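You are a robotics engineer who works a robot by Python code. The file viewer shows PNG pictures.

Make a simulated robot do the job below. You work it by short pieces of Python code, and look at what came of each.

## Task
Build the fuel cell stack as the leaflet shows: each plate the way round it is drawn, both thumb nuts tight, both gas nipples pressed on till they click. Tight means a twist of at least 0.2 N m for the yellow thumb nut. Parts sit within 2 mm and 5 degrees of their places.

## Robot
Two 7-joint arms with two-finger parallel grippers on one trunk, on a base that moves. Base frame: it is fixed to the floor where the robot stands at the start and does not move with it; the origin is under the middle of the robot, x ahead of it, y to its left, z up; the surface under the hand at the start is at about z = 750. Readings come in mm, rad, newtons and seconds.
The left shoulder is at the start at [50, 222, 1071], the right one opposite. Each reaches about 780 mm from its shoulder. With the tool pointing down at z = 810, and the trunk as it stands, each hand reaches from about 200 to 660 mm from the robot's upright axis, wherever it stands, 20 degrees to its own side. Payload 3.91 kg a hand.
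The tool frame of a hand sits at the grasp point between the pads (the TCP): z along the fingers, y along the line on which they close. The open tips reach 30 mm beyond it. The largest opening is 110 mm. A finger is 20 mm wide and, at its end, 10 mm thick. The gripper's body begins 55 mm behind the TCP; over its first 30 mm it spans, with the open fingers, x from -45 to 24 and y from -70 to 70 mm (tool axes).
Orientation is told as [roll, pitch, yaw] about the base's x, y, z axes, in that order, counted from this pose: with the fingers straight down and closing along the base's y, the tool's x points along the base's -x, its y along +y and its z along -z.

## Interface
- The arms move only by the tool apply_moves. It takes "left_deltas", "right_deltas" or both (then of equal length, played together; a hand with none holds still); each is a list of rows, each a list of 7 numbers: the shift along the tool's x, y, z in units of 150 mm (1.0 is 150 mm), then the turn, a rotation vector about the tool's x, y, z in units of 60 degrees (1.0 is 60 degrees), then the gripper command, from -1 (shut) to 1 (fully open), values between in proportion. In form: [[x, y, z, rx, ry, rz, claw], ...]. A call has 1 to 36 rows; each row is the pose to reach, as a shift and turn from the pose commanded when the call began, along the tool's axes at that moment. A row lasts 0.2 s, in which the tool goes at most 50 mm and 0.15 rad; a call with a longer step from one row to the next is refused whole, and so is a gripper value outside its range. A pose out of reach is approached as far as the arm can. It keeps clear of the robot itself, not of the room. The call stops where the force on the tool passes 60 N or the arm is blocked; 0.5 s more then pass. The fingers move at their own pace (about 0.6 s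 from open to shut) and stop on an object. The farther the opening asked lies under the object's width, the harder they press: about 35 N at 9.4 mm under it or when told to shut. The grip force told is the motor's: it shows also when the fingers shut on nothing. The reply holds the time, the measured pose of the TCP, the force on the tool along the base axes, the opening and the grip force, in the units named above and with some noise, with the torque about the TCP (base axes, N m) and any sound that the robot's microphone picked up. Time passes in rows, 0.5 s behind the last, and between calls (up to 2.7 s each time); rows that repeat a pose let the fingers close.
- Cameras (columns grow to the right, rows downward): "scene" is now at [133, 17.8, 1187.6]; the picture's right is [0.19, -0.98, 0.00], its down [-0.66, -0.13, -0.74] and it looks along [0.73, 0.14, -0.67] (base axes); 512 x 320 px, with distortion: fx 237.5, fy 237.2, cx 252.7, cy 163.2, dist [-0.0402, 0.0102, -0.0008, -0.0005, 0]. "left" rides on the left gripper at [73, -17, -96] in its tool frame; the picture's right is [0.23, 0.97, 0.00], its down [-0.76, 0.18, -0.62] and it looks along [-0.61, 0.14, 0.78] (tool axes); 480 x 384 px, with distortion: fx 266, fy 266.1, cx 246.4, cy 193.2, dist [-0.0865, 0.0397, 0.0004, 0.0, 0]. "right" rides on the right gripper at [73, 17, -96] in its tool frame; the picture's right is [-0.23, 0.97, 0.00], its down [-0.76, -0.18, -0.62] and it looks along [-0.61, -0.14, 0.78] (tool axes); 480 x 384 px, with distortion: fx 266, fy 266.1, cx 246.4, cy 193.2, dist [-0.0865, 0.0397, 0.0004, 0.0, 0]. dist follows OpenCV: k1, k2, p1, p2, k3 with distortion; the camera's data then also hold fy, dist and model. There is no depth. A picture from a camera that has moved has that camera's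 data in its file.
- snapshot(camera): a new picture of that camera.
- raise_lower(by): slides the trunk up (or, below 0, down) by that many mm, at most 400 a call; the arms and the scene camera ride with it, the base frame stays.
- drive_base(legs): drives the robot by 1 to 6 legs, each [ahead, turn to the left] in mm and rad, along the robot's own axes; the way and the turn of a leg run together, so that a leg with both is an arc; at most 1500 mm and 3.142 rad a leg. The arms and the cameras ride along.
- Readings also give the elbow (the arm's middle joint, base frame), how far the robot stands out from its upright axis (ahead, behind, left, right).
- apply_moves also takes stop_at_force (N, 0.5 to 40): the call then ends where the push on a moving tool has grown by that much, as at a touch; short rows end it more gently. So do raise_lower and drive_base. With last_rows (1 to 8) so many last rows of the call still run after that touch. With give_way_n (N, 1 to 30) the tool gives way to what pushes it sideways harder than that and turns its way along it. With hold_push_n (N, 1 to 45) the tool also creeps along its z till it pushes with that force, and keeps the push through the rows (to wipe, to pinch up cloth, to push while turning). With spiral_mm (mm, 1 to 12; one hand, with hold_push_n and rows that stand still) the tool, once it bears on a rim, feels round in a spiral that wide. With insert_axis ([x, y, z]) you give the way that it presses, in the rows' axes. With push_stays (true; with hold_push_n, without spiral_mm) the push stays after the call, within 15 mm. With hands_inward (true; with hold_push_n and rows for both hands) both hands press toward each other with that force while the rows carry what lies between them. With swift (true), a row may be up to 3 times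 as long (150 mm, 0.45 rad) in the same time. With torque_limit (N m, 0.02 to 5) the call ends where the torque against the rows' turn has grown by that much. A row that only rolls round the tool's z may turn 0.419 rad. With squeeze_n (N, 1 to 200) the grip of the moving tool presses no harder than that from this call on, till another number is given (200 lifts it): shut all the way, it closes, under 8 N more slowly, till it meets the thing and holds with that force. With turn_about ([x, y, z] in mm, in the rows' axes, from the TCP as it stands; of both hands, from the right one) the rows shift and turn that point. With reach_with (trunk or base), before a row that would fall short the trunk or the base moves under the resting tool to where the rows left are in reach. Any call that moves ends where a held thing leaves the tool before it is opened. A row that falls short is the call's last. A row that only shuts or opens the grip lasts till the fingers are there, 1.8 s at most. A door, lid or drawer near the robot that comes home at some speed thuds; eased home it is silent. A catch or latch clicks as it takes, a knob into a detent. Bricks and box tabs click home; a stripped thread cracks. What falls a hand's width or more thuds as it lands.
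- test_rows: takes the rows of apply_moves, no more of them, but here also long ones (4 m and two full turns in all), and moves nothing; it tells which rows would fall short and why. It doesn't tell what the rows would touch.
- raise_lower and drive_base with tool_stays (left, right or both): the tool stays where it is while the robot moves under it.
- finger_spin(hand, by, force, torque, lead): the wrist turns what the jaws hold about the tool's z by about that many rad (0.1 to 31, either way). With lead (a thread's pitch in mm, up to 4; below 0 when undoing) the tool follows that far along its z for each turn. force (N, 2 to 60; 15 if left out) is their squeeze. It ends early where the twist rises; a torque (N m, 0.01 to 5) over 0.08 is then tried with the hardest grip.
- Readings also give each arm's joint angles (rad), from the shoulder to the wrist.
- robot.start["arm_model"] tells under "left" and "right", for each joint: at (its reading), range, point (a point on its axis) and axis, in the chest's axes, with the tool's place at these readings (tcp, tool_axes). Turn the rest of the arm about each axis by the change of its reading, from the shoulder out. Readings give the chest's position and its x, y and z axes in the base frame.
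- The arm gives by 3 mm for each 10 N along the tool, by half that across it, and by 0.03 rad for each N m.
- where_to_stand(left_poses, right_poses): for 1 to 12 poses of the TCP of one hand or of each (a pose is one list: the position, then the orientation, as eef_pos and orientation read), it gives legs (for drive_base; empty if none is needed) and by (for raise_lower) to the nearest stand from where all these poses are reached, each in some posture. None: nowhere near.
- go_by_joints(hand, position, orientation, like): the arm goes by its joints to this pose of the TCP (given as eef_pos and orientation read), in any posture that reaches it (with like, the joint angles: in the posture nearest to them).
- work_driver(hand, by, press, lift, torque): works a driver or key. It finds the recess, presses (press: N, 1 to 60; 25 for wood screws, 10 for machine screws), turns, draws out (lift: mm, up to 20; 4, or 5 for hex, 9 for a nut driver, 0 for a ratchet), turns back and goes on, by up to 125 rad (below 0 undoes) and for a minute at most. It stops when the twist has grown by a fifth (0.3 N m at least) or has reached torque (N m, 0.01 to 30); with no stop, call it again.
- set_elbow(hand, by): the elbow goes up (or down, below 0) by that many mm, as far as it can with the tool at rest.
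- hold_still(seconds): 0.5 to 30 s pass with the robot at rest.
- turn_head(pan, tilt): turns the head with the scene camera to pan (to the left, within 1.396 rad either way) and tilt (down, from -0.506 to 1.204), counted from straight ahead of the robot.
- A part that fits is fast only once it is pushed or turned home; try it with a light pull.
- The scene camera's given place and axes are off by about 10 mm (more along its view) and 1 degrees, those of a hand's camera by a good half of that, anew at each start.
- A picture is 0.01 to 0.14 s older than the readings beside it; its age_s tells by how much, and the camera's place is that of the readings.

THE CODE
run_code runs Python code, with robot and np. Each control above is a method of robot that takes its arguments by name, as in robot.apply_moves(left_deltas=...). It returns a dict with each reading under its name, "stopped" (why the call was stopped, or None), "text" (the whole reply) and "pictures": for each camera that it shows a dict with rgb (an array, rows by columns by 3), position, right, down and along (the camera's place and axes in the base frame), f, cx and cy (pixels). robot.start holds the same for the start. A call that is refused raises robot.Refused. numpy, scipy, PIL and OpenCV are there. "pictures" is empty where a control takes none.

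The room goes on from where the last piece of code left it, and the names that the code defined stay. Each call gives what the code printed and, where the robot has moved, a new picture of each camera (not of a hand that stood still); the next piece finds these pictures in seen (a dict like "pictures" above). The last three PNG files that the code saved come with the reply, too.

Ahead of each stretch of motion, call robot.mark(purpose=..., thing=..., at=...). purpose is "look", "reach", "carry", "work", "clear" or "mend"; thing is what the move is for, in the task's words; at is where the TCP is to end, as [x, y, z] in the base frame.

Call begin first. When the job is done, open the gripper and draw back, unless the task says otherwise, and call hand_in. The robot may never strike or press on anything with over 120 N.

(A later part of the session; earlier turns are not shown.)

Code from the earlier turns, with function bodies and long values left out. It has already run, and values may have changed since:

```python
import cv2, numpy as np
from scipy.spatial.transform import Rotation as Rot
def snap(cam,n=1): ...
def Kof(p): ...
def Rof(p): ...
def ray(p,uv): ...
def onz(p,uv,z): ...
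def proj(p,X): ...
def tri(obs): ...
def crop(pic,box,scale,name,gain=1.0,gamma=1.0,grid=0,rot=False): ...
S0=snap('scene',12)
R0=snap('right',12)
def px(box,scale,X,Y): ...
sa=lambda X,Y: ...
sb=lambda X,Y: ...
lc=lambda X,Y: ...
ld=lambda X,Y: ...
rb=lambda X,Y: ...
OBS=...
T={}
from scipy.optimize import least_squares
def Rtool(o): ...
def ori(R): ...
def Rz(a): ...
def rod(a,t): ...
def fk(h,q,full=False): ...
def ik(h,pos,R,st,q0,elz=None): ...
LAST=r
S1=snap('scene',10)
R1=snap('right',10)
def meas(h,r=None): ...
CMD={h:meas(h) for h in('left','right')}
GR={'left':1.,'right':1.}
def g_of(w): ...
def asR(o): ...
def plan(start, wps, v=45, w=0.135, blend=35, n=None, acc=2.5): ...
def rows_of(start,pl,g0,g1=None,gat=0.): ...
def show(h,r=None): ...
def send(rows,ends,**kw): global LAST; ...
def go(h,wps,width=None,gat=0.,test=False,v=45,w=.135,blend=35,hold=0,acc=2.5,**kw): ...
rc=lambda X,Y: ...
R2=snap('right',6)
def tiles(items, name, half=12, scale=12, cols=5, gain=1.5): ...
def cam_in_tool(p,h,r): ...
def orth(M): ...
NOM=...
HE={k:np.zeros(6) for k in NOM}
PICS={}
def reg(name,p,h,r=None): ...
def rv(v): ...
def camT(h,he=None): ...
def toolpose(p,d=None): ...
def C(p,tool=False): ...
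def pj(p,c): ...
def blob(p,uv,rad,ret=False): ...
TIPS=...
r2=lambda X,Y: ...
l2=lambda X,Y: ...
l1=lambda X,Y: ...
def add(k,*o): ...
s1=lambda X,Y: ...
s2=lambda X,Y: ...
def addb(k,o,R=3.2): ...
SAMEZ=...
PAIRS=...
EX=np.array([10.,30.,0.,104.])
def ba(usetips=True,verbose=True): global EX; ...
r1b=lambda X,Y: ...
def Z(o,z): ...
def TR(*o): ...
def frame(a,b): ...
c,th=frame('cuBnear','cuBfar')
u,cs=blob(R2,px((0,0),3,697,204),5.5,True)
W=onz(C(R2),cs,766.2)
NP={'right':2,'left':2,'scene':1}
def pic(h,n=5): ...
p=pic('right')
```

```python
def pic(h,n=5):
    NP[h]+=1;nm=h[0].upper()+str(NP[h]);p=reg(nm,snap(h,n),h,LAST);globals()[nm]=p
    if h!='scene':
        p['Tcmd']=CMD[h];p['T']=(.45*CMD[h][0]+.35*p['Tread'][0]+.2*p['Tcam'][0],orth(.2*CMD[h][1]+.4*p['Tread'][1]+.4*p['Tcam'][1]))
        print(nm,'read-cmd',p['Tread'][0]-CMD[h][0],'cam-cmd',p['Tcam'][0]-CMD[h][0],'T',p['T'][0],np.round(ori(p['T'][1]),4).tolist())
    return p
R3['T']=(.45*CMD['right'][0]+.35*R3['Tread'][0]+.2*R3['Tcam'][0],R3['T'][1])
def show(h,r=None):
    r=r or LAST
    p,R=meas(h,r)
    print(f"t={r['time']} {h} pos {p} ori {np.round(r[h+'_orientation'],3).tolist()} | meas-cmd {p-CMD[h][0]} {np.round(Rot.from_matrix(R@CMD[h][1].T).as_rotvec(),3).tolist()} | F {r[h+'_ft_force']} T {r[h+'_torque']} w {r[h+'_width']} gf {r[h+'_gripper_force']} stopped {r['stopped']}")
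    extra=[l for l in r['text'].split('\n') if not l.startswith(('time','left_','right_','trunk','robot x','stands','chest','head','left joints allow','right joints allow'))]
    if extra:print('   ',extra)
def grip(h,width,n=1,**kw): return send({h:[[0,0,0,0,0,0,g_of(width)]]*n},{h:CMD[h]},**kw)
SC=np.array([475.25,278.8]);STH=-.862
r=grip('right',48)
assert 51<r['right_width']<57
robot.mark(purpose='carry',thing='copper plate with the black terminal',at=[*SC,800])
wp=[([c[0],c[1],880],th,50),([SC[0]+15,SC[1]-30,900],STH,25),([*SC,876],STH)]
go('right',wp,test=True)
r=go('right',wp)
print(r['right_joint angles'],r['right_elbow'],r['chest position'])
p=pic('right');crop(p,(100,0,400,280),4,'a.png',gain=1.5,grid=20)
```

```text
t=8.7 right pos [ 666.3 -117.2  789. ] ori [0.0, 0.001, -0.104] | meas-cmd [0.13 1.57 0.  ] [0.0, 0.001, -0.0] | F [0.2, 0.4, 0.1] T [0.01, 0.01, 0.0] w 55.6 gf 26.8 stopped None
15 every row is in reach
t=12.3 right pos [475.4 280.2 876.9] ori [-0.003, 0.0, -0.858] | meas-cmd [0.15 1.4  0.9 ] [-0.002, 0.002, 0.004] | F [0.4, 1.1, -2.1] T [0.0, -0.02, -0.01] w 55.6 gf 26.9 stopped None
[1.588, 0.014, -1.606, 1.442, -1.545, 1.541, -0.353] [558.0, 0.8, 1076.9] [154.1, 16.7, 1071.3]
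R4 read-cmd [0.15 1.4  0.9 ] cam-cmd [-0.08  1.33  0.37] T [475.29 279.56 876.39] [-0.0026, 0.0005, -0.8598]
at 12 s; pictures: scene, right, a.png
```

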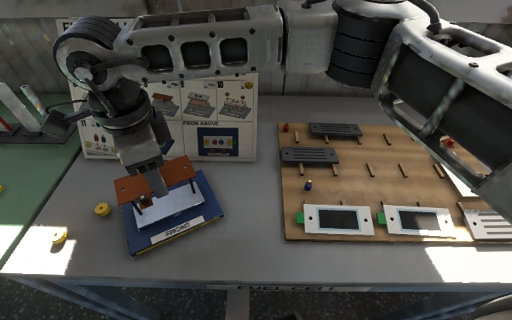

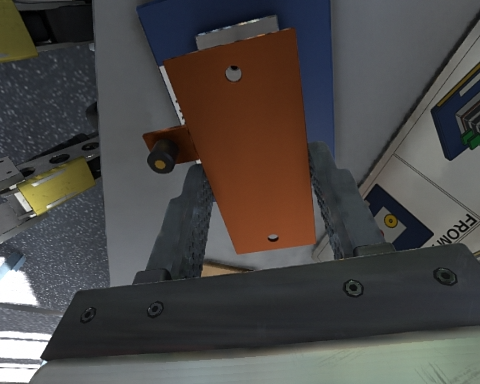

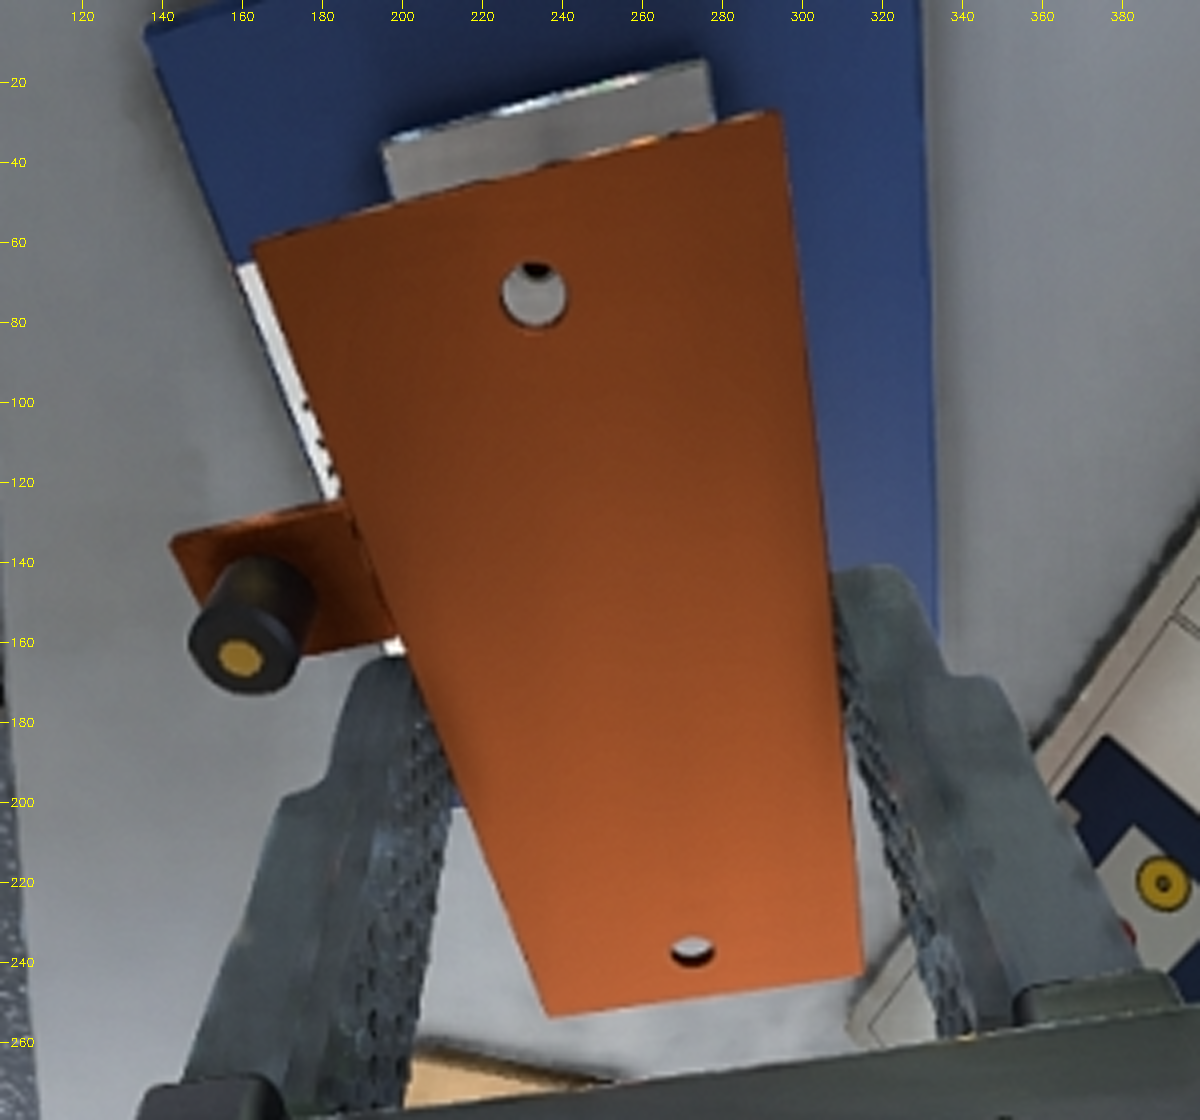

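```python
off=np.array([.1,1.5,.35]);CMD['right']=(CMD['right'][0]+off,CMD['right'][1])
for q in(R3,R4):q['T']=(q['T'][0]+.45*off,q['T'][1]);
def autoadd(p,keys,R=3.4,tol=5):
    it=[]
    for k in keys:
        u0=proj(C(p),T[k]);u=blob(p,u0,R*p['f']/((T[k]-C(p)['position'])@p['along']))
        print(k,u-u0)
        if np.linalg.norm(u-u0)<tol:add(k,(p,u))
        it.append((p,u,k+' '+p['name']))
    return it
it=autoadd(R3,['cuBnear','cuBfar','fp1R'])
def inhand(p,z0,sp=106.1):
    ct=C(p,True);us=[]
    for sx in(1,-1):
        X=np.array([53*sx,0,z0]);us.append(blob(p,proj(ct,X),3.4*266/((X-ct['position'])@ct['along'])))
    H=onz(ct,us,z0);z=ct['position'][2]+(z0-ct['position'][2])*sp/np.linalg.norm(H[0]-H[1]);H=onz(ct,us,z)
    print('holes in tool',H[0],H[1]);return H,us
H,us=inhand(R4,23);it+=[(R4,u,'h') for u in us]
for k in['endFL','endBL','lab4']:it.append((R4,proj(C(R4),T[k]),k))
RODL=SC-53.05*np.array([np.cos(STH),np.sin(STH)]);RODR=2*SC-RODL
it.append((R4,proj(C(R4),[*RODL,832]),'tip'));it.append((R4,proj(C(R4),[*RODL,826]),'tip-6'))
tiles(it,'a.png')
p=pic('scene');crop(p,(100,140,240,260),8,'b.png',gain=1.6,grid=10)
```

```text
cuBnear [ 2.2 -2.3]
cuBfar [ 1.44 -0.35]
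fp1R [ 1.58 -1.61]
holes in tool [53.93 -0.24 22.66] [-52.17   0.12  22.66]
at 12 s; pictures: a.png, b.png
```

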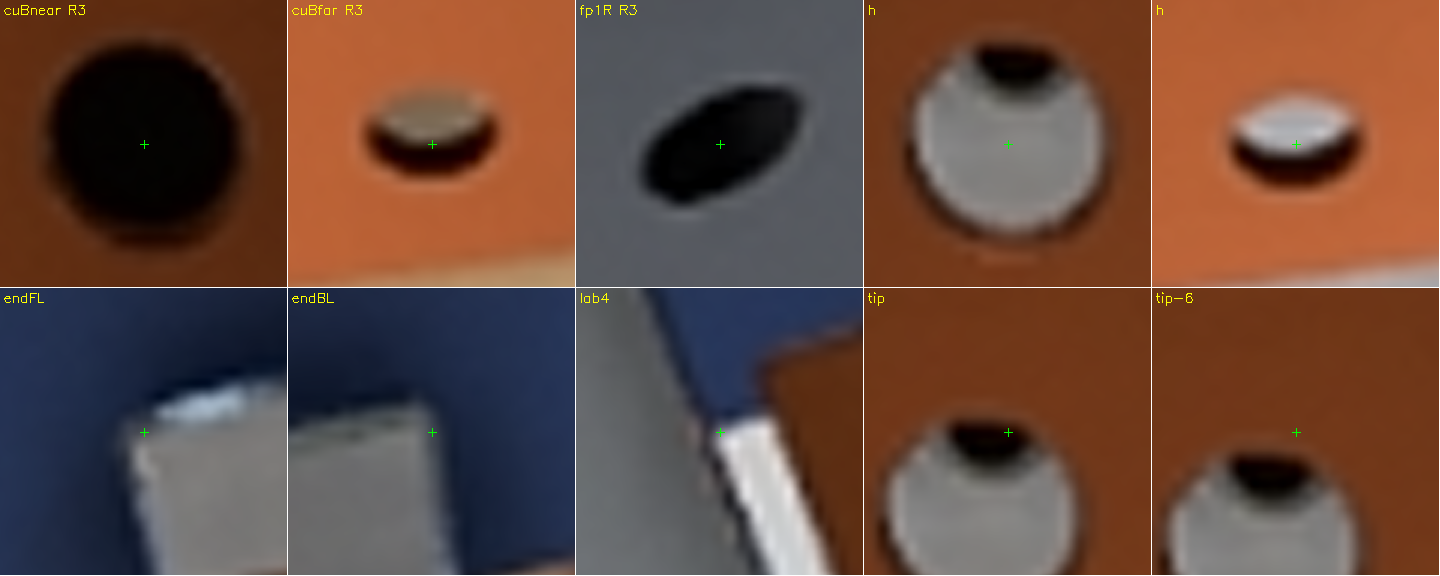

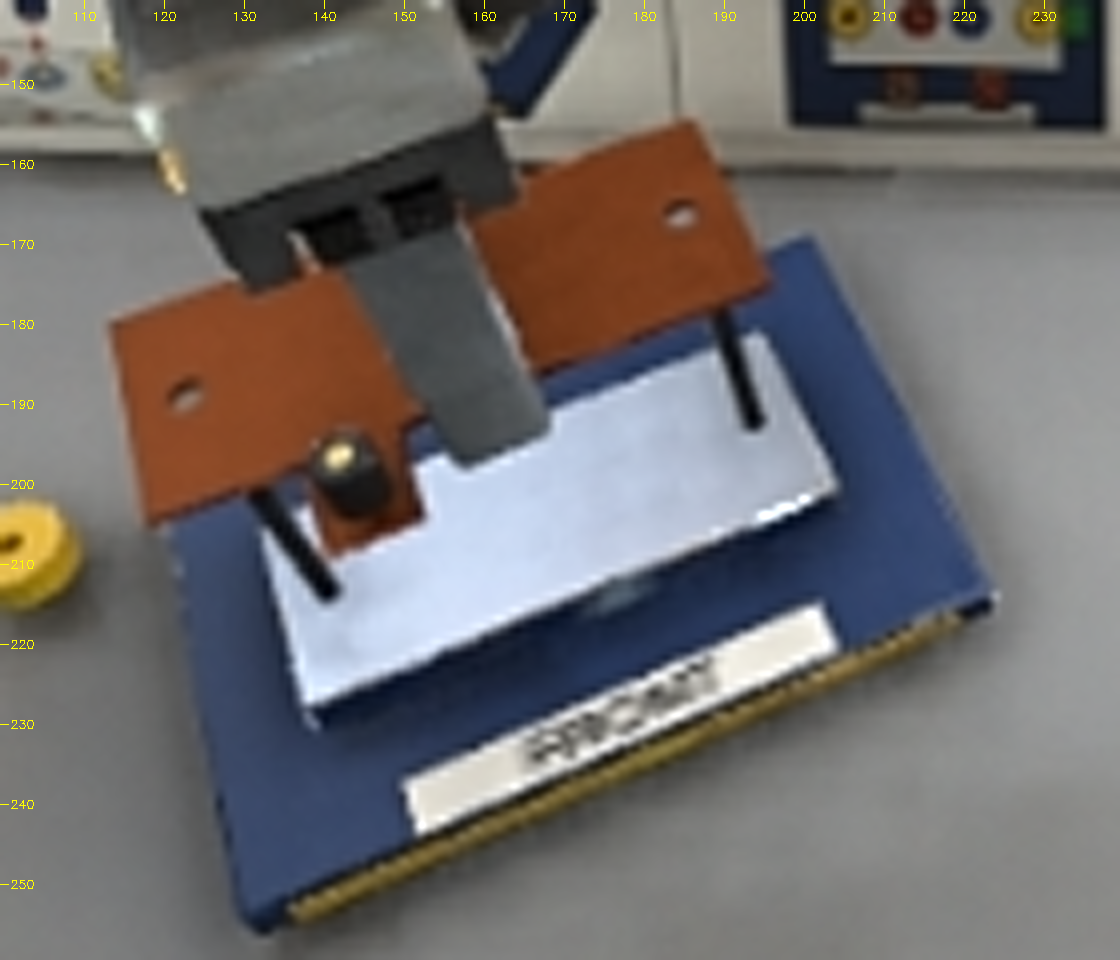

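```python
p0=CMD['right'][0];tg=np.array([p0[0]-.4,p0[1]-1.85,860.5])
r=go('right',[(tg,STH-.002)],v=20)
p=pic('right');H,us=inhand(p,22.7)
it=[(p,u,'h') for u in us]
for k in['endFL','endBL']:it.append((p,proj(C(p),T[k]),k))
it.append((p,proj(C(p),[*RODL,832]),'tip'))
t,R=toolpose(p);it.append((p,proj(C(p),[*(t+R@H[0])[:2],832]),'below hole'))
print('holes world',t+R@H[0],t+R@H[1],RODL,RODR)
tiles(it,'a.png',cols=3,scale=16)
```

```text
t=13.1 right pos [475.7 277.2 861.3] ori [-0.003, -0.001, -0.858] | meas-cmd [ 0.75 -1.25  0.8 ] [-0.003, 0.002, 0.006] | F [0.7, 0.8, -2.8] T [0.01, 0.02, 0.03] w 55.6 gf 26.9 stopped None
R5 read-cmd [ 0.75 -1.25  0.8 ] cam-cmd [-0.47 -1.32 -0.48] T [475.12 277.75 860.68] [-0.0027, -0.0007, -0.8596]
holes in tool [54.1  -0.27 22.46] [-51.99   0.13  22.46]
holes world [439.56 318.51 838.19] [509.12 238.4  838.26] [440.72 319.07] [509.78 238.53]
at 13 s; pictures: scene, right, a.png
```

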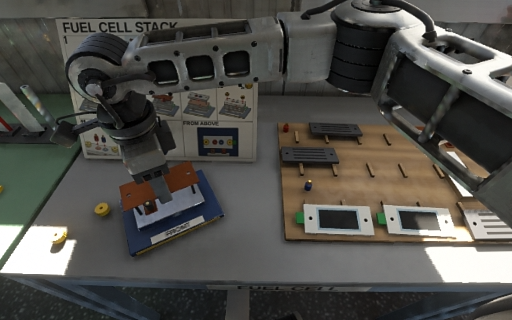

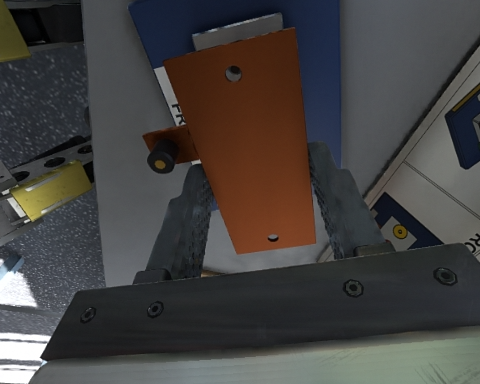

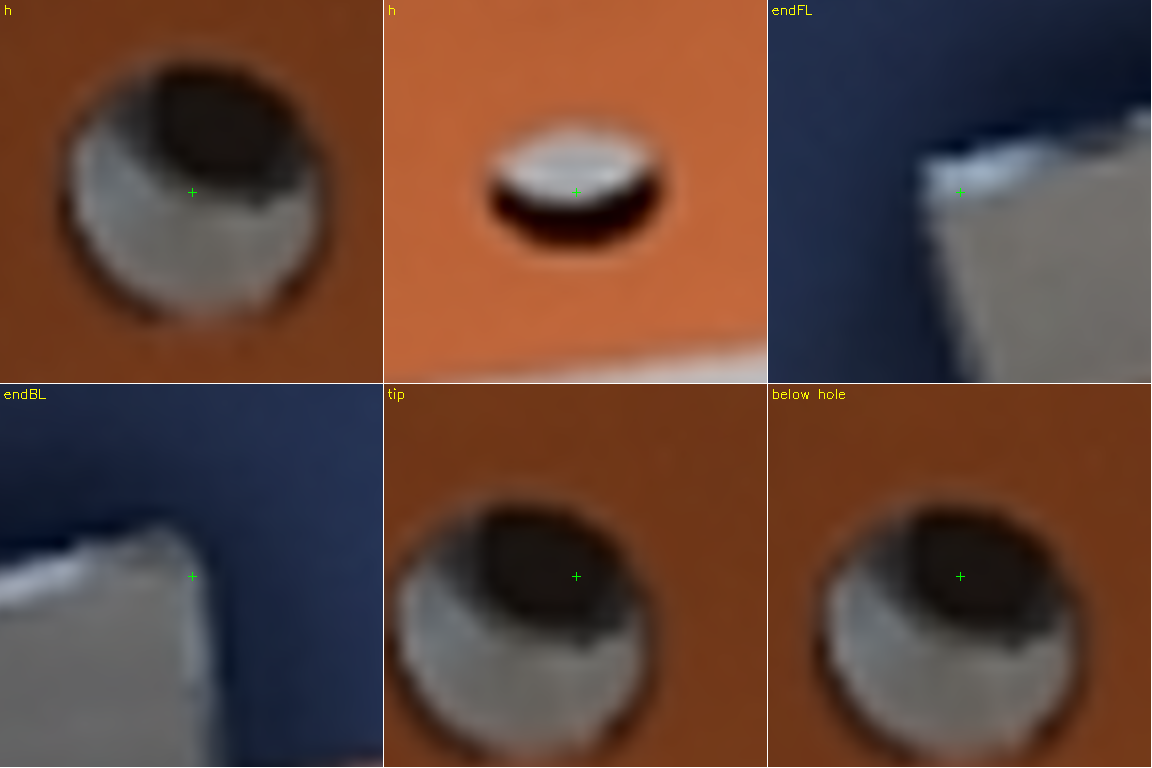

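```python
def lower(h,xy,zs,force,R=None,**kw):
    R=CMD[h][1] if R is None else asR(R)
    pl=[(np.array([*xy,z]),R,1) for z in zs]
    return send({h:rows_of(CMD[h],pl,GR[h])},{h:pl[-1][:2]},stop_at_force=force,**kw)
xy=CMD['right'][0][:2]+[-.1,.55]
r=lower('right',xy,[858.5,856,853,849.5,845,840,835,830,825,820,815,810,806,803.5,801.5,800,798.7,797.6],7)
p=pic('right');H,us=inhand(p,22.7);crop(p,(100,0,400,280),3,'a.png',gain=1.5,grid=20)
```

```text
t=14.9 right pos [473.7 277.9 850.5] ori [-0.003, -0.001, -0.858] | meas-cmd [-1.15 -1.1  52.9 ] [-0.003, 0.002, 0.006] | F [0.4, -1.0, 0.6] T [0.02, 0.01, 0.01] w 55.6 gf 26.8 stopped stopped in row 6 (right hand): the force on the tool changed by as much as was asked; the commanded pose now lies on the row's line, as far along as the tool got
    ["stopped in row 6 (right hand): the force on the tool changed by as much as was asked; the commanded pose now lies on the row's line, as far along as the tool got"]
R6 read-cmd [0. 0. 0.] cam-cmd [ 1.28  0.93 -0.82] T [473.96 278.09 850.34] [-0.0033, -0.0007, -0.8576]
holes in tool [52.64  0.01 21.78] [-53.46  -0.07  21.78]
at 15 s; pictures: scene, right, a.png
```

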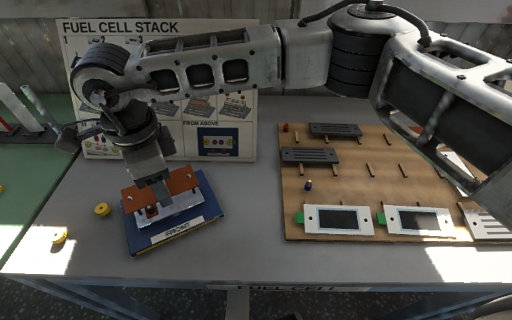

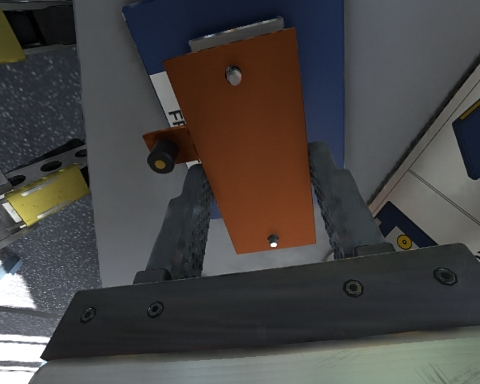

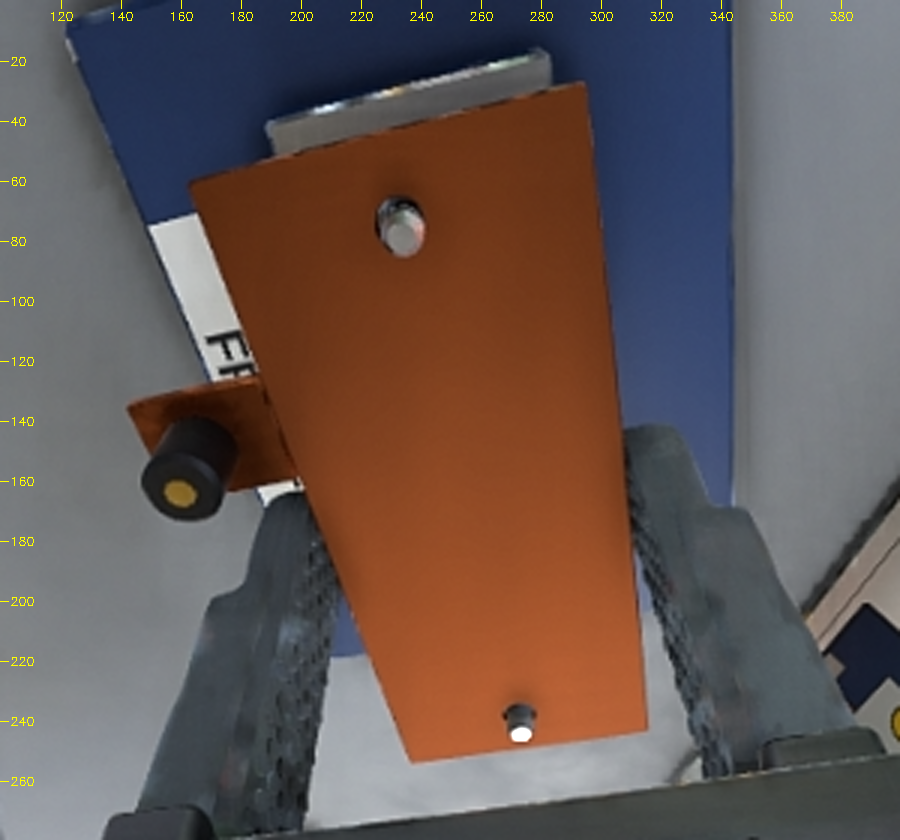

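```python
H5,us5=inhand(R5,22.7)
tiles([(R6,us5[0],'near'),(R6,us5[1],'far')],'a.png',half=16,scale=20,cols=2,gain=1.7)
ct=C(R6,True)
for z in (16,17,18,19):print(z,onz(ct,[px((100,0),3,403,236),px((100,0),3,521,733.5)],z))
p=pic('scene');crop(p,(100,140,240,260),8,'b.png',gain=1.6,grid=10)
print(r['text'])
```

```text
holes in tool [54.1  -0.27 22.46] [-51.99   0.13  22.46]
16 [[ 53.65   0.4   16.  ]
 [-50.66   0.22  16.  ]]
17 [[ 53.4    0.28  17.  ]
 [-51.84   0.1   17.  ]]
18 [[ 53.15   0.17  18.  ]
 [-53.02  -0.02  18.  ]]
19 [[ 52.9    0.06  19.  ]
 [-54.2   -0.13  19.  ]]
time: 14.9
left_eef_pos: [289.8, 521.3, 980.9]
left_orientation: [0.0, 0.0, 0.301]
left_ft_force: [-0.1, 0.2, 0.8]
left_torque: [-0.02, -0.01, -0.01]
left_width: 110.0
left_gripper_force: 0.0
left_joint angles: [1.843, 1.395, -1.532, 1.951, 1.733, -1.838, 0.379]
left_elbow: [11.9, 522.0, 1094.3]
right_eef_pos: [473.7, 277.9, 850.5]
right_orientation: [-0.003, -0.001, -0.858]
right_ft_force: [0.4, -1.0, 0.6]
right_torque: [0.02, 0.01, 0.01]
right_width: 55.6
right_gripper_force: 26.8
right_joint angles: [1.545, 0.014, -1.642, 1.443, -1.585, 1.497, -0.351]
right_elbow: [557.9, 3.2, 1062.1]
right joints allow a turn about the tool's z of: [3.316, -2.618]
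trunk travel left (down, up): [-313.0, 169.0]
robot x, y, heading: [157.0, 16.1, 0.505]
stands out: [467.0, 293.0, 573.0, 293.0]
chest position: [154.0, 16.6, 1071.3]
chest axes: [[0.8764, 0.4816, 0.0], [-0.4816, 0.8764, 0.0], [0.0, -0.0001, 1.0]]
head pan, tilt: [-0.272, 0.852]
stopped in row 6 (right hand): the force on the tool changed by as much as was asked; the commanded pose now lies on the row's line, as far along as the tool got
at 15 s; pictures: a.png, b.png
```

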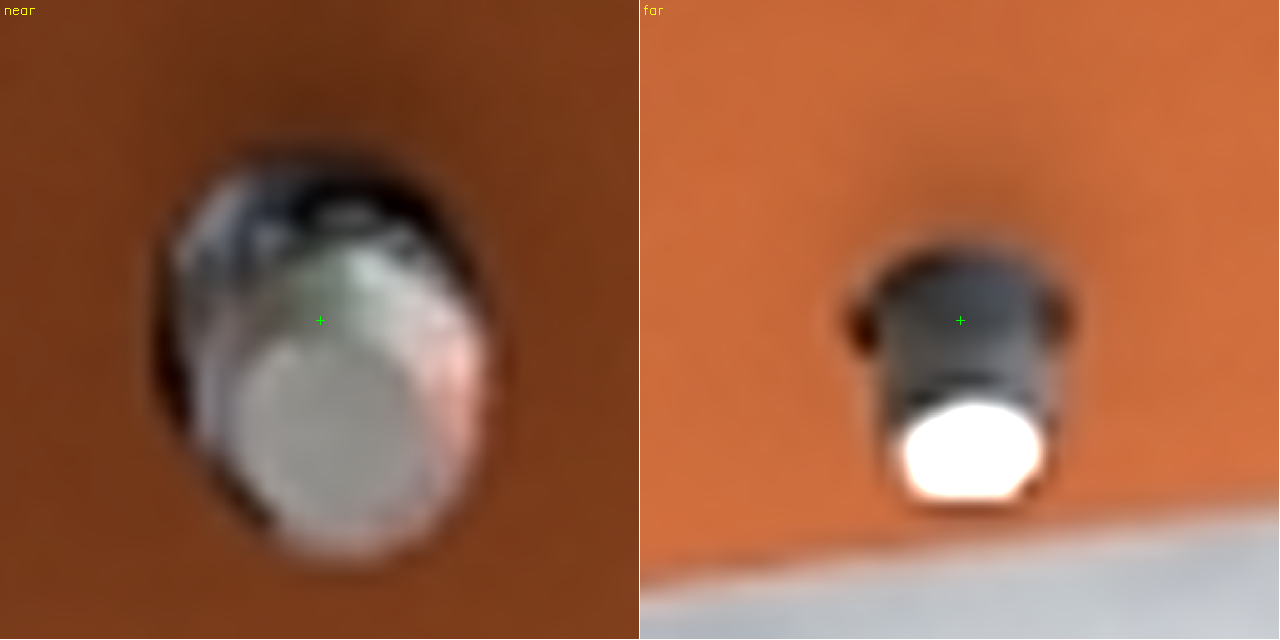

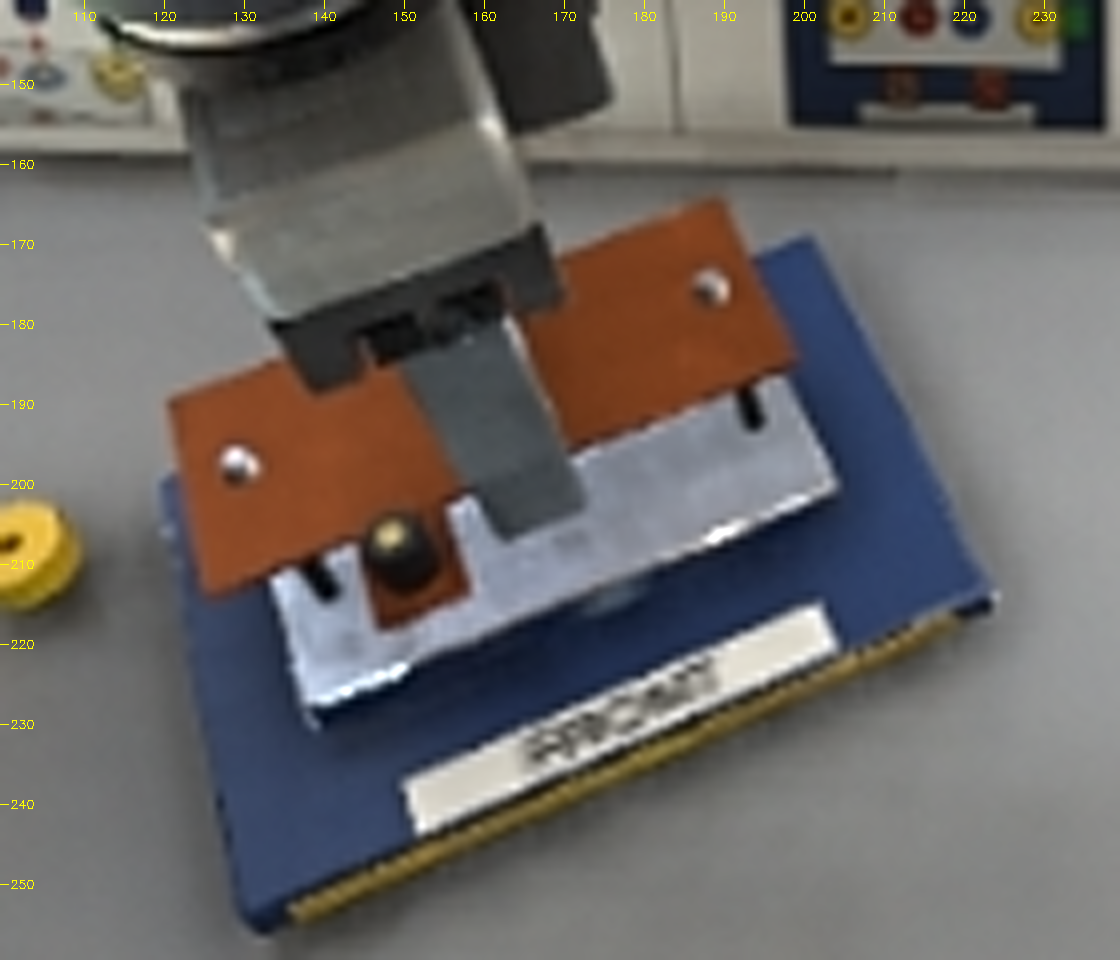

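```python
CMD['right']=(np.array([*xy,850.4]),asR(STH-.002))
def send(rows,ends,**kw):
    global LAST
    st={h:CMD[h] for h in rows}
    r=robot.apply_moves(**{h+'_deltas':v for h,v in rows.items()},**kw);LAST=r
    for h in rows:
        GR[h]=rows[h][-1][6];CMD[h]=ends[h]
        if any(k in kw for k in('hold_push_n','give_way_n')):CMD[h]=(meas(h)[0],ends[h][1])
        elif r['stopped']:
            A=np.array([[0]*7]+rows[h],float);s=np.linspace(0,len(A)-1,50*len(A));A=np.array([np.interp(s,np.arange(len(A)),A[:,j]) for j in range(6)]).T
            Ps=st[h][0]+150*A[:,:3]@st[h][1].T;m=meas(h);mr=Rot.from_matrix(st[h][1].T@m[1]).as_rotvec()
            i=np.argmin(np.linalg.norm(Ps-m[0],axis=1)**2+(100*np.linalg.norm(A[:,3:]*np.pi/3-mr,axis=1))**2);CMD[h]=(Ps[i],st[h][1]@rv(A[i,3:]*np.pi/3))
        show(h)
    return r
def show(h,r=None):
    r=r or LAST
    p,R=meas(h,r)
    print(f"t={r['time']} {h} pos {p} ori {np.round(r[h+'_orientation'],3).tolist()} | meas-cmd {p-CMD[h][0]} {np.round(Rot.from_matrix(R@CMD[h][1].T).as_rotvec(),3).tolist()} | F {r[h+'_ft_force']} T {r[h+'_torque']} w {r[h+'_width']} gf {r[h+'_gripper_force']}")
    extra=[l for l in r['text'].split('\n') if not l.startswith(('time','left_','right_','trunk','robot x','stands','chest','head','left joints allow','right joints allow'))]
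    if extra:print('   ',extra)
xy=xy+(CMD['right'][1]@[-.3,.2,0])[:2]
r=lower('right',xy,[849,846.5,843,839,835,830,825,820,815,810,806,803.5,801.5,800,798.7,797.6],8,R=STH-.006)
p=pic('right');crop(p,(100,0,400,280),3,'a.png',gain=1.5,grid=20)
```

```text
t=18.1 right pos [474.7 277.  806.5] ori [-0.003, -0.002, -0.868] | meas-cmd [-0.5 -1.9 -0. ] [-0.003, 0.001, -0.0] | F [0.1, -0.7, -0.1] T [0.03, -0.04, -0.03] w 55.6 gf 26.3
    ["stopped in row 13 (right hand): the force on the tool changed by as much as was asked; the commanded pose now lies on the row's line, as far along as the tool got"]
R7 read-cmd [-0.5 -1.9 -0. ] cam-cmd [-0.83  1.15 -0.05] T [474.86 278.47 806.49] [-0.0022, -0.0009, -0.8678]
at 18 s; pictures: scene, right, a.png
```

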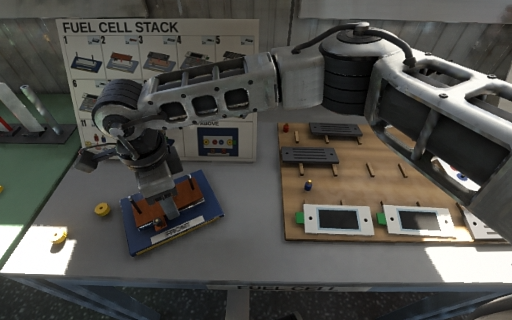

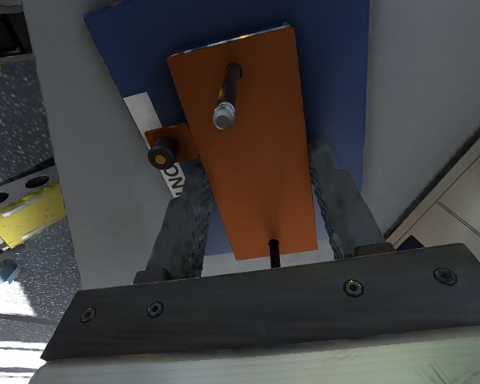

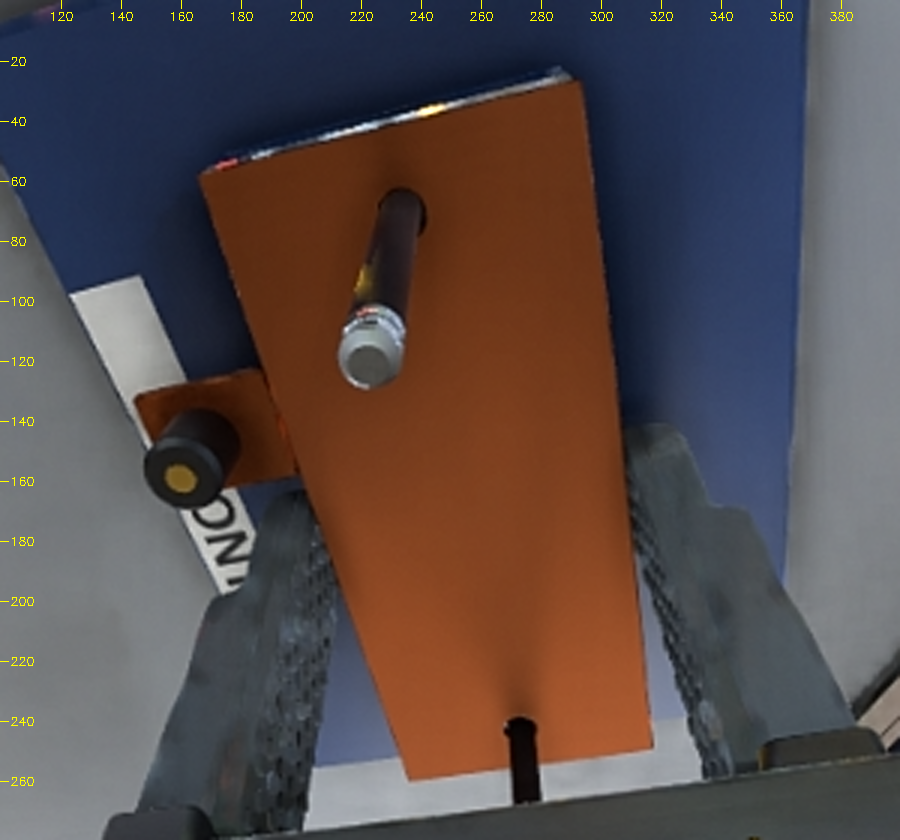

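```python
def fitpose(p,model,uvs,x0):
    a,B=camT(p['h']);model=np.array(model,float)
    f=lambda x:(pj(p,(model@rv(x[3:]).T+x[:3]-a)@B)-np.array(uvs)).ravel()
    s=least_squares(f,np.array(x0,float),x_scale=[1,1,1,.01,.01,.01]);return s.x,np.sqrt((s.fun**2).mean())
M=[[65,-27.8,0],[65,27.8,0],[-65,27.8,0],[-65,-27.8,0]]
for q,cs in((R6,[(190,184),(585,82),(647,729),(412,762)]),(R7,[(199,174),(580,80),(654,748),(408,781)])):
    x,e=fitpose(q,M,[px((100,0),3,*a) for a in cs],[0,0,22,0,0,0]);print(x[:3],np.degrees(x[3:]),e)
ct=C(R7,True)
for z in(-25,-26,-27):print('near tip',onz(ct,px((100,0),3,370,364),z))
print('near',onz(ct,px((100,0),3,400,212),26.5),'far',onz(ct,px((100,0),3,520,730),19))
for q,uv in((R4,px((100,0),4,235,266)),(R6,px((100,0),3,148,226)),(R7,px((100,0),3,70,296))):
    w=onz(C(q),uv,761.3);print(q['name'],w,w-T['lab4'],q['T'][0],q['Tcmd'][0])
print(r['right_joint angles'])
tiles([(R7,us5[0],'near'),(R7,us5[1],'far')],'a.png',half=16,scale=20,cols=2,gain=2.5)
p=pic('scene');crop(p,(100,140,240,260),8,'b.png',gain=1.6,grid=10)
```

```text
[ 0.7   0.01 23.52] [ 0.44  0.06 -0.17] 0.2436034138512689
[ 0.92 -0.07 23.1 ] [ 0.13 -4.85 -0.08] 0.2987571742454131
near tip [ 53.14  -0.84 -25.  ]
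near tip [ 53.54  -0.65 -26.  ]
near tip [ 53.94  -0.45 -27.  ]
near [54.44 -0.4  26.5 ] far [-52.99  -0.17  19.  ]
R4 [393.36 275.97 761.3 ] [-0.63 -0.02  0.06] [475.33 280.23 876.55] [475.25 278.8  876.  ]
R6 [392.8  274.37 761.3 ] [-1.18 -1.62  0.06] [473.96 278.09 850.34] [473.7 277.9 850.5]
R7 [393.27 274.58 761.3 ] [-0.71 -1.41  0.06] [474.86 278.47 806.49] [475.2 278.9 806.5]
[1.471, 0.007, -1.702, 1.417, -1.648, 1.428, -0.349]
at 18 s; pictures: a.png, b.png
```

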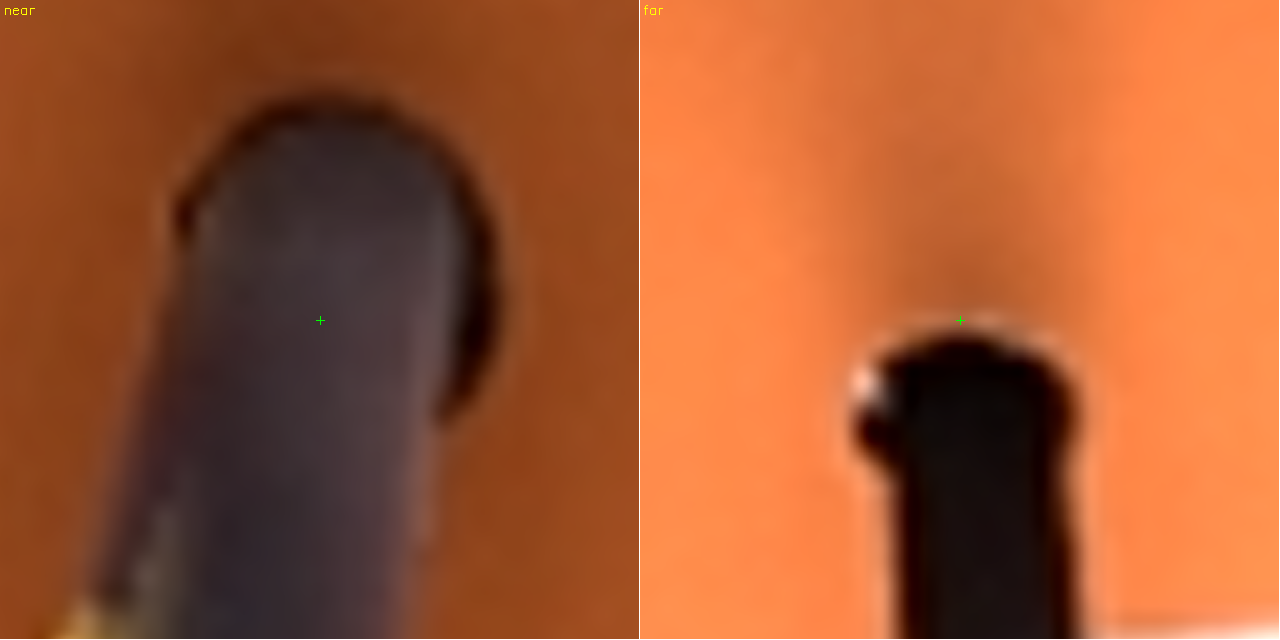

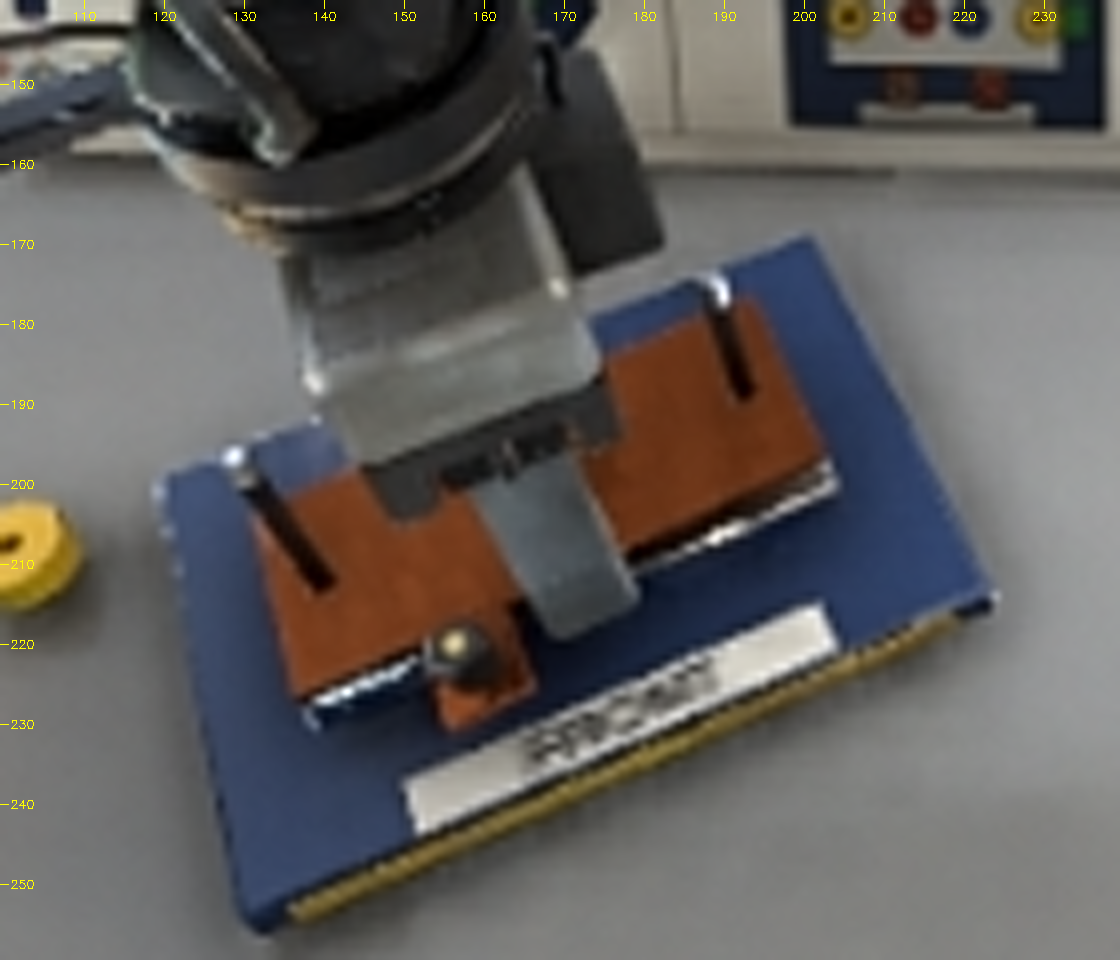

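```python
robot.mark(purpose='mend',thing='copper plate with the black terminal',at=[475,279,800])
p0,Ra=CMD['right'];cc=np.array([.9,0,24.5]);cw=p0+Ra@cc
pl=[]
for f,dz in[(.25,1.1),(.6,2.7),(.9,4),(1,5),(1,6.3),(1,7.6),(1,8.6)]:
    Rn=Rz(.004*min(1,2*f))@Ra@rv([0,np.radians(4.85)*f,0]);pl.append((cw-[0,0,dz]-Rn@cc,Rn,1))
r=send({'right':rows_of(CMD['right'],pl,GR['right'])},{'right':pl[-1][:2]},stop_at_force=8)
p=pic('right');crop(p,(100,0,400,280),3,'a.png',gain=1.5,grid=20)
q=pic('scene');crop(q,(100,140,240,260),8,'b.png',gain=1.6,grid=10)
```

```text
t=19.4 right pos [475.8 275.9 807.2] ori [0.0, 0.062, -0.868] | meas-cmd [-0.15 -2.13  3.27] [0.011, 0.01, -0.004] | F [-0.1, -2.0, 0.4] T [-0.04, -0.03, 0.02] w 55.6 gf 25.8
    ["stopped in row 4 (right hand): the force on the tool changed by as much as was asked; the commanded pose now lies on the row's line, as far along as the tool got"]
R8 read-cmd [-0.15 -2.13  3.27] cam-cmd [ 0.71 -0.32  2.42] T [476.04 277.22 805.56] [0.0006, 0.0584, -0.8662]
at 19 s; pictures: scene, right, a.png, b.png
```

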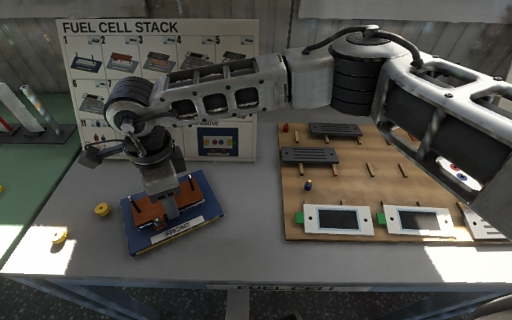

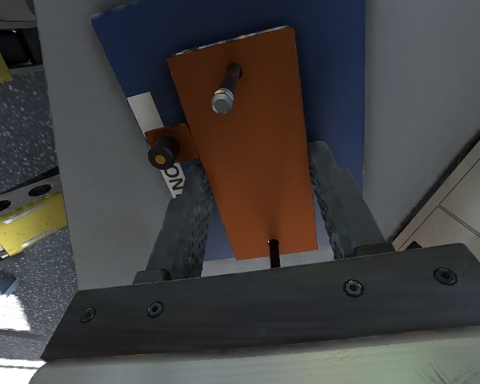

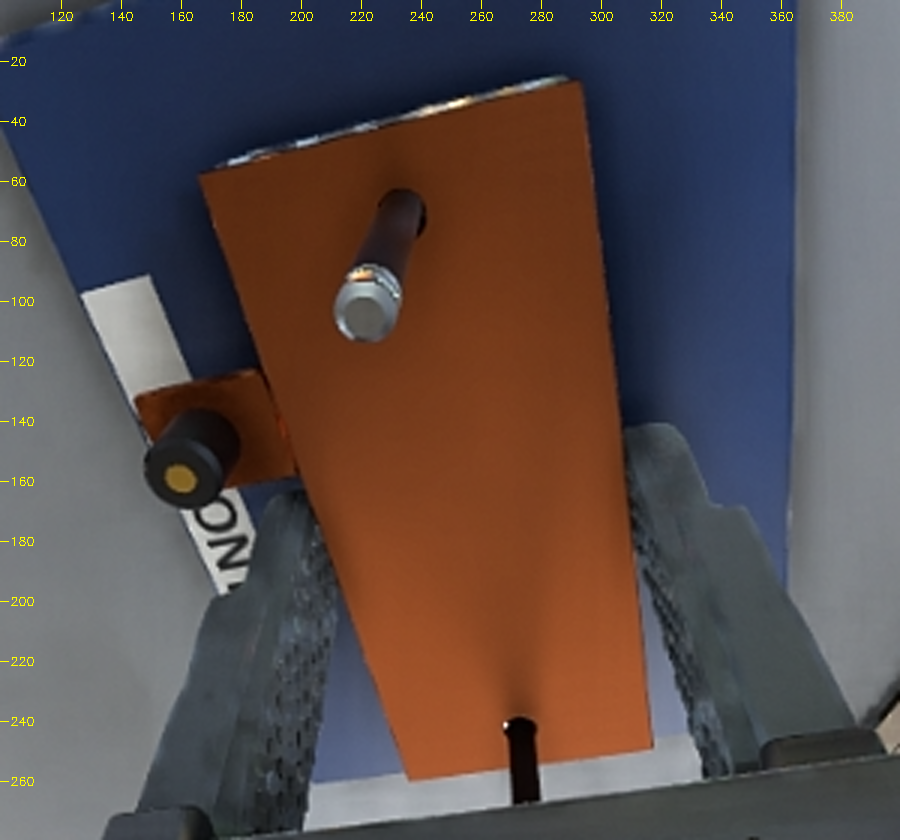

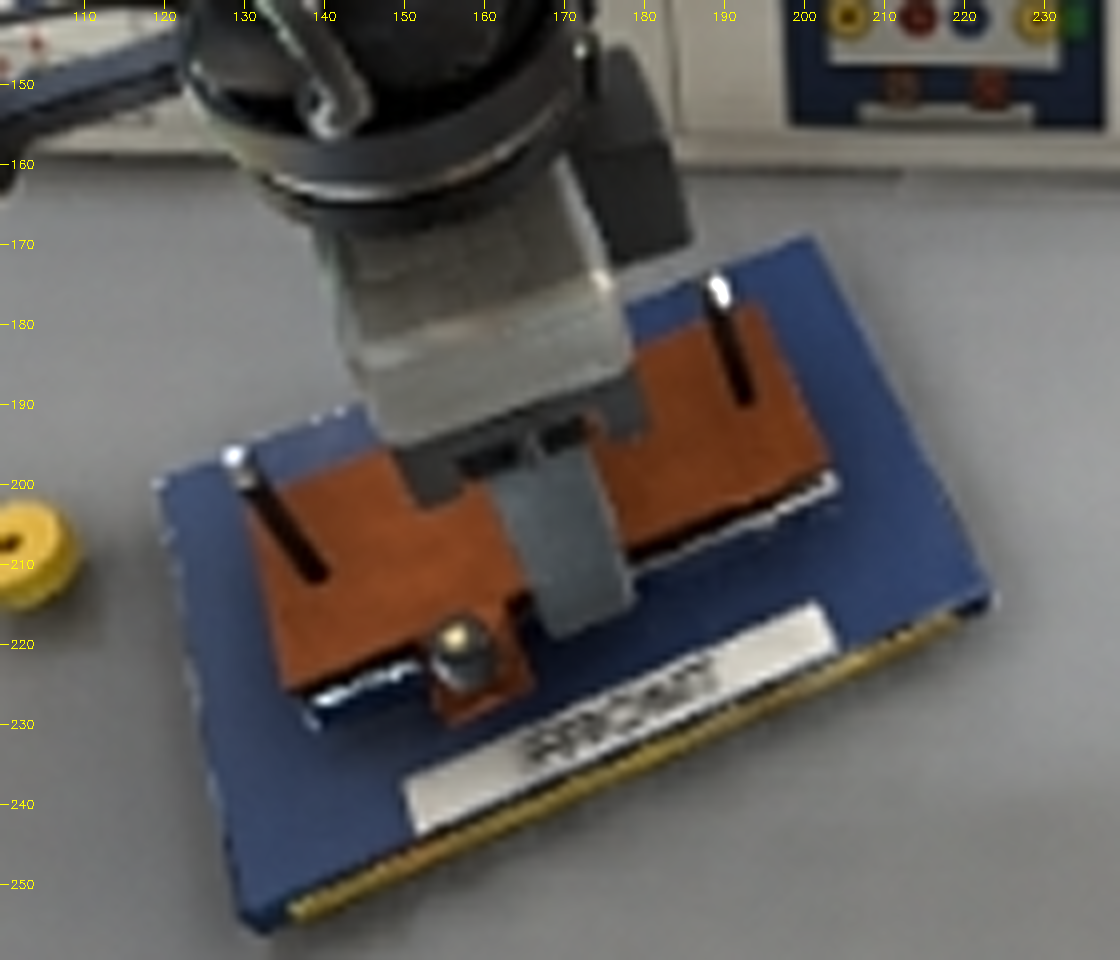

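```python
def fitworld(obs,x0):
    # obs: (pic,uv,modelpoint)
    cs=[C(p) for p,_,_ in obs]
    f=lambda x:np.concatenate([proj(c,rv(x[3:])@np.array(m,float)+x[:3])-uv for c,(_,uv,m) in zip(cs,obs)])
    s=least_squares(f,np.array(x0,float),x_scale=[1,1,1,.01,.01,.01]);R=rv(s.x[3:]);return s.x[:3],R,np.sqrt((s.fun**2).mean())
# plate frame: x to its right (-y base), y back
ob=[(*rc(503,408),[65,-28,0]),(*rc(1031,447),[-65,-28,0]),(*rc(1055,650),[-65,28,0]),(*rc(571,615),[65,28,0]),(*r2(1010,340),[65,-28,0]),(R3,px((0,0),3,1167,422),[65,-28,0]),(R3,px((0,0),3,1203,611),[65,28,0]),(*s1(70,218),[-65,28,0]),(*s1(383,228),[65,28,0]),(*rb(925,652),[65,28,0])]
t,R,e=fitworld(ob,[677,18,769,0,0,-1.4]);print('fp1',t,R[:,2]*57.3,e)
for k in['cuRL','cuRR','fp2L','fp2R','fp1L','fp1R','fp3L','fp3R','topfar','topnear','mea1L','mea1R','mea2L','mea2R','cuBnear','cuBfar']:print(k,TR(*OBS[k])[0])
print('stick under cu',onz(C(S2),[(366,164),(371,175)],762))
for q in(S2,S3,S4,S5):
    print(q['name'])
t,R=meas('right')
it=[(S5,proj(C(S5),t+R@[sx*10,-37.8,30]),'tip') for sx in(1,-1)]
tiles(it,'b.png',half=16,scale=20,cols=2,gain=2.)
crop(S2,(270,110,512,250),6,'a.png',gain=1.4,grid=10)
q=pic('left');crop(q,(0,0,160,200),5,'c.png',gain=2.2,grid=20)
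```

```text
fp1 [676.89  18.94 768.64] [ 9.95  0.72 56.43] 0.6131118914761607
cuRL [ 820.77 -247.3   764.2 ]
cuRR [ 838.27 -347.31  768.66]
fp2L [778.08   9.77 769.12]
fp2R [795.1  -94.61 770.64]
fp1L [667.14  69.95 768.47]
fp1R [687.4  -33.98 768.77]
fp3L [ 564.07 -308.23  768.36]
fp3R [ 588.89 -413.09  767.73]
topfar [ 749.85 -308.9   767.1 ]
topnear [ 646.58 -333.14  767.36]
mea1L [508.28   3.07 766.26]
mea1R [ 527.84 -101.52  765.18]
mea2L [ 541.04 -151.61  766.2 ]
mea2R [ 557.34 -255.63  766.41]
cuBnear [ 613.   -112.92  766.55]
cuBfar [ 718.43 -123.85  767.23]
stick under cu [[ 679.61 -116.23  762.  ]
 [ 648.   -124.59  762.  ]]
S2
S3
S4
S5
L3 read-cmd [-0.2  1.1  1.1] cam-cmd [-1.81  1.12  1.24] T [289.57 520.61 980.63] [0.0008, -0.0, 0.3011]
at 19 s; pictures: b.png, a.png, c.png
```

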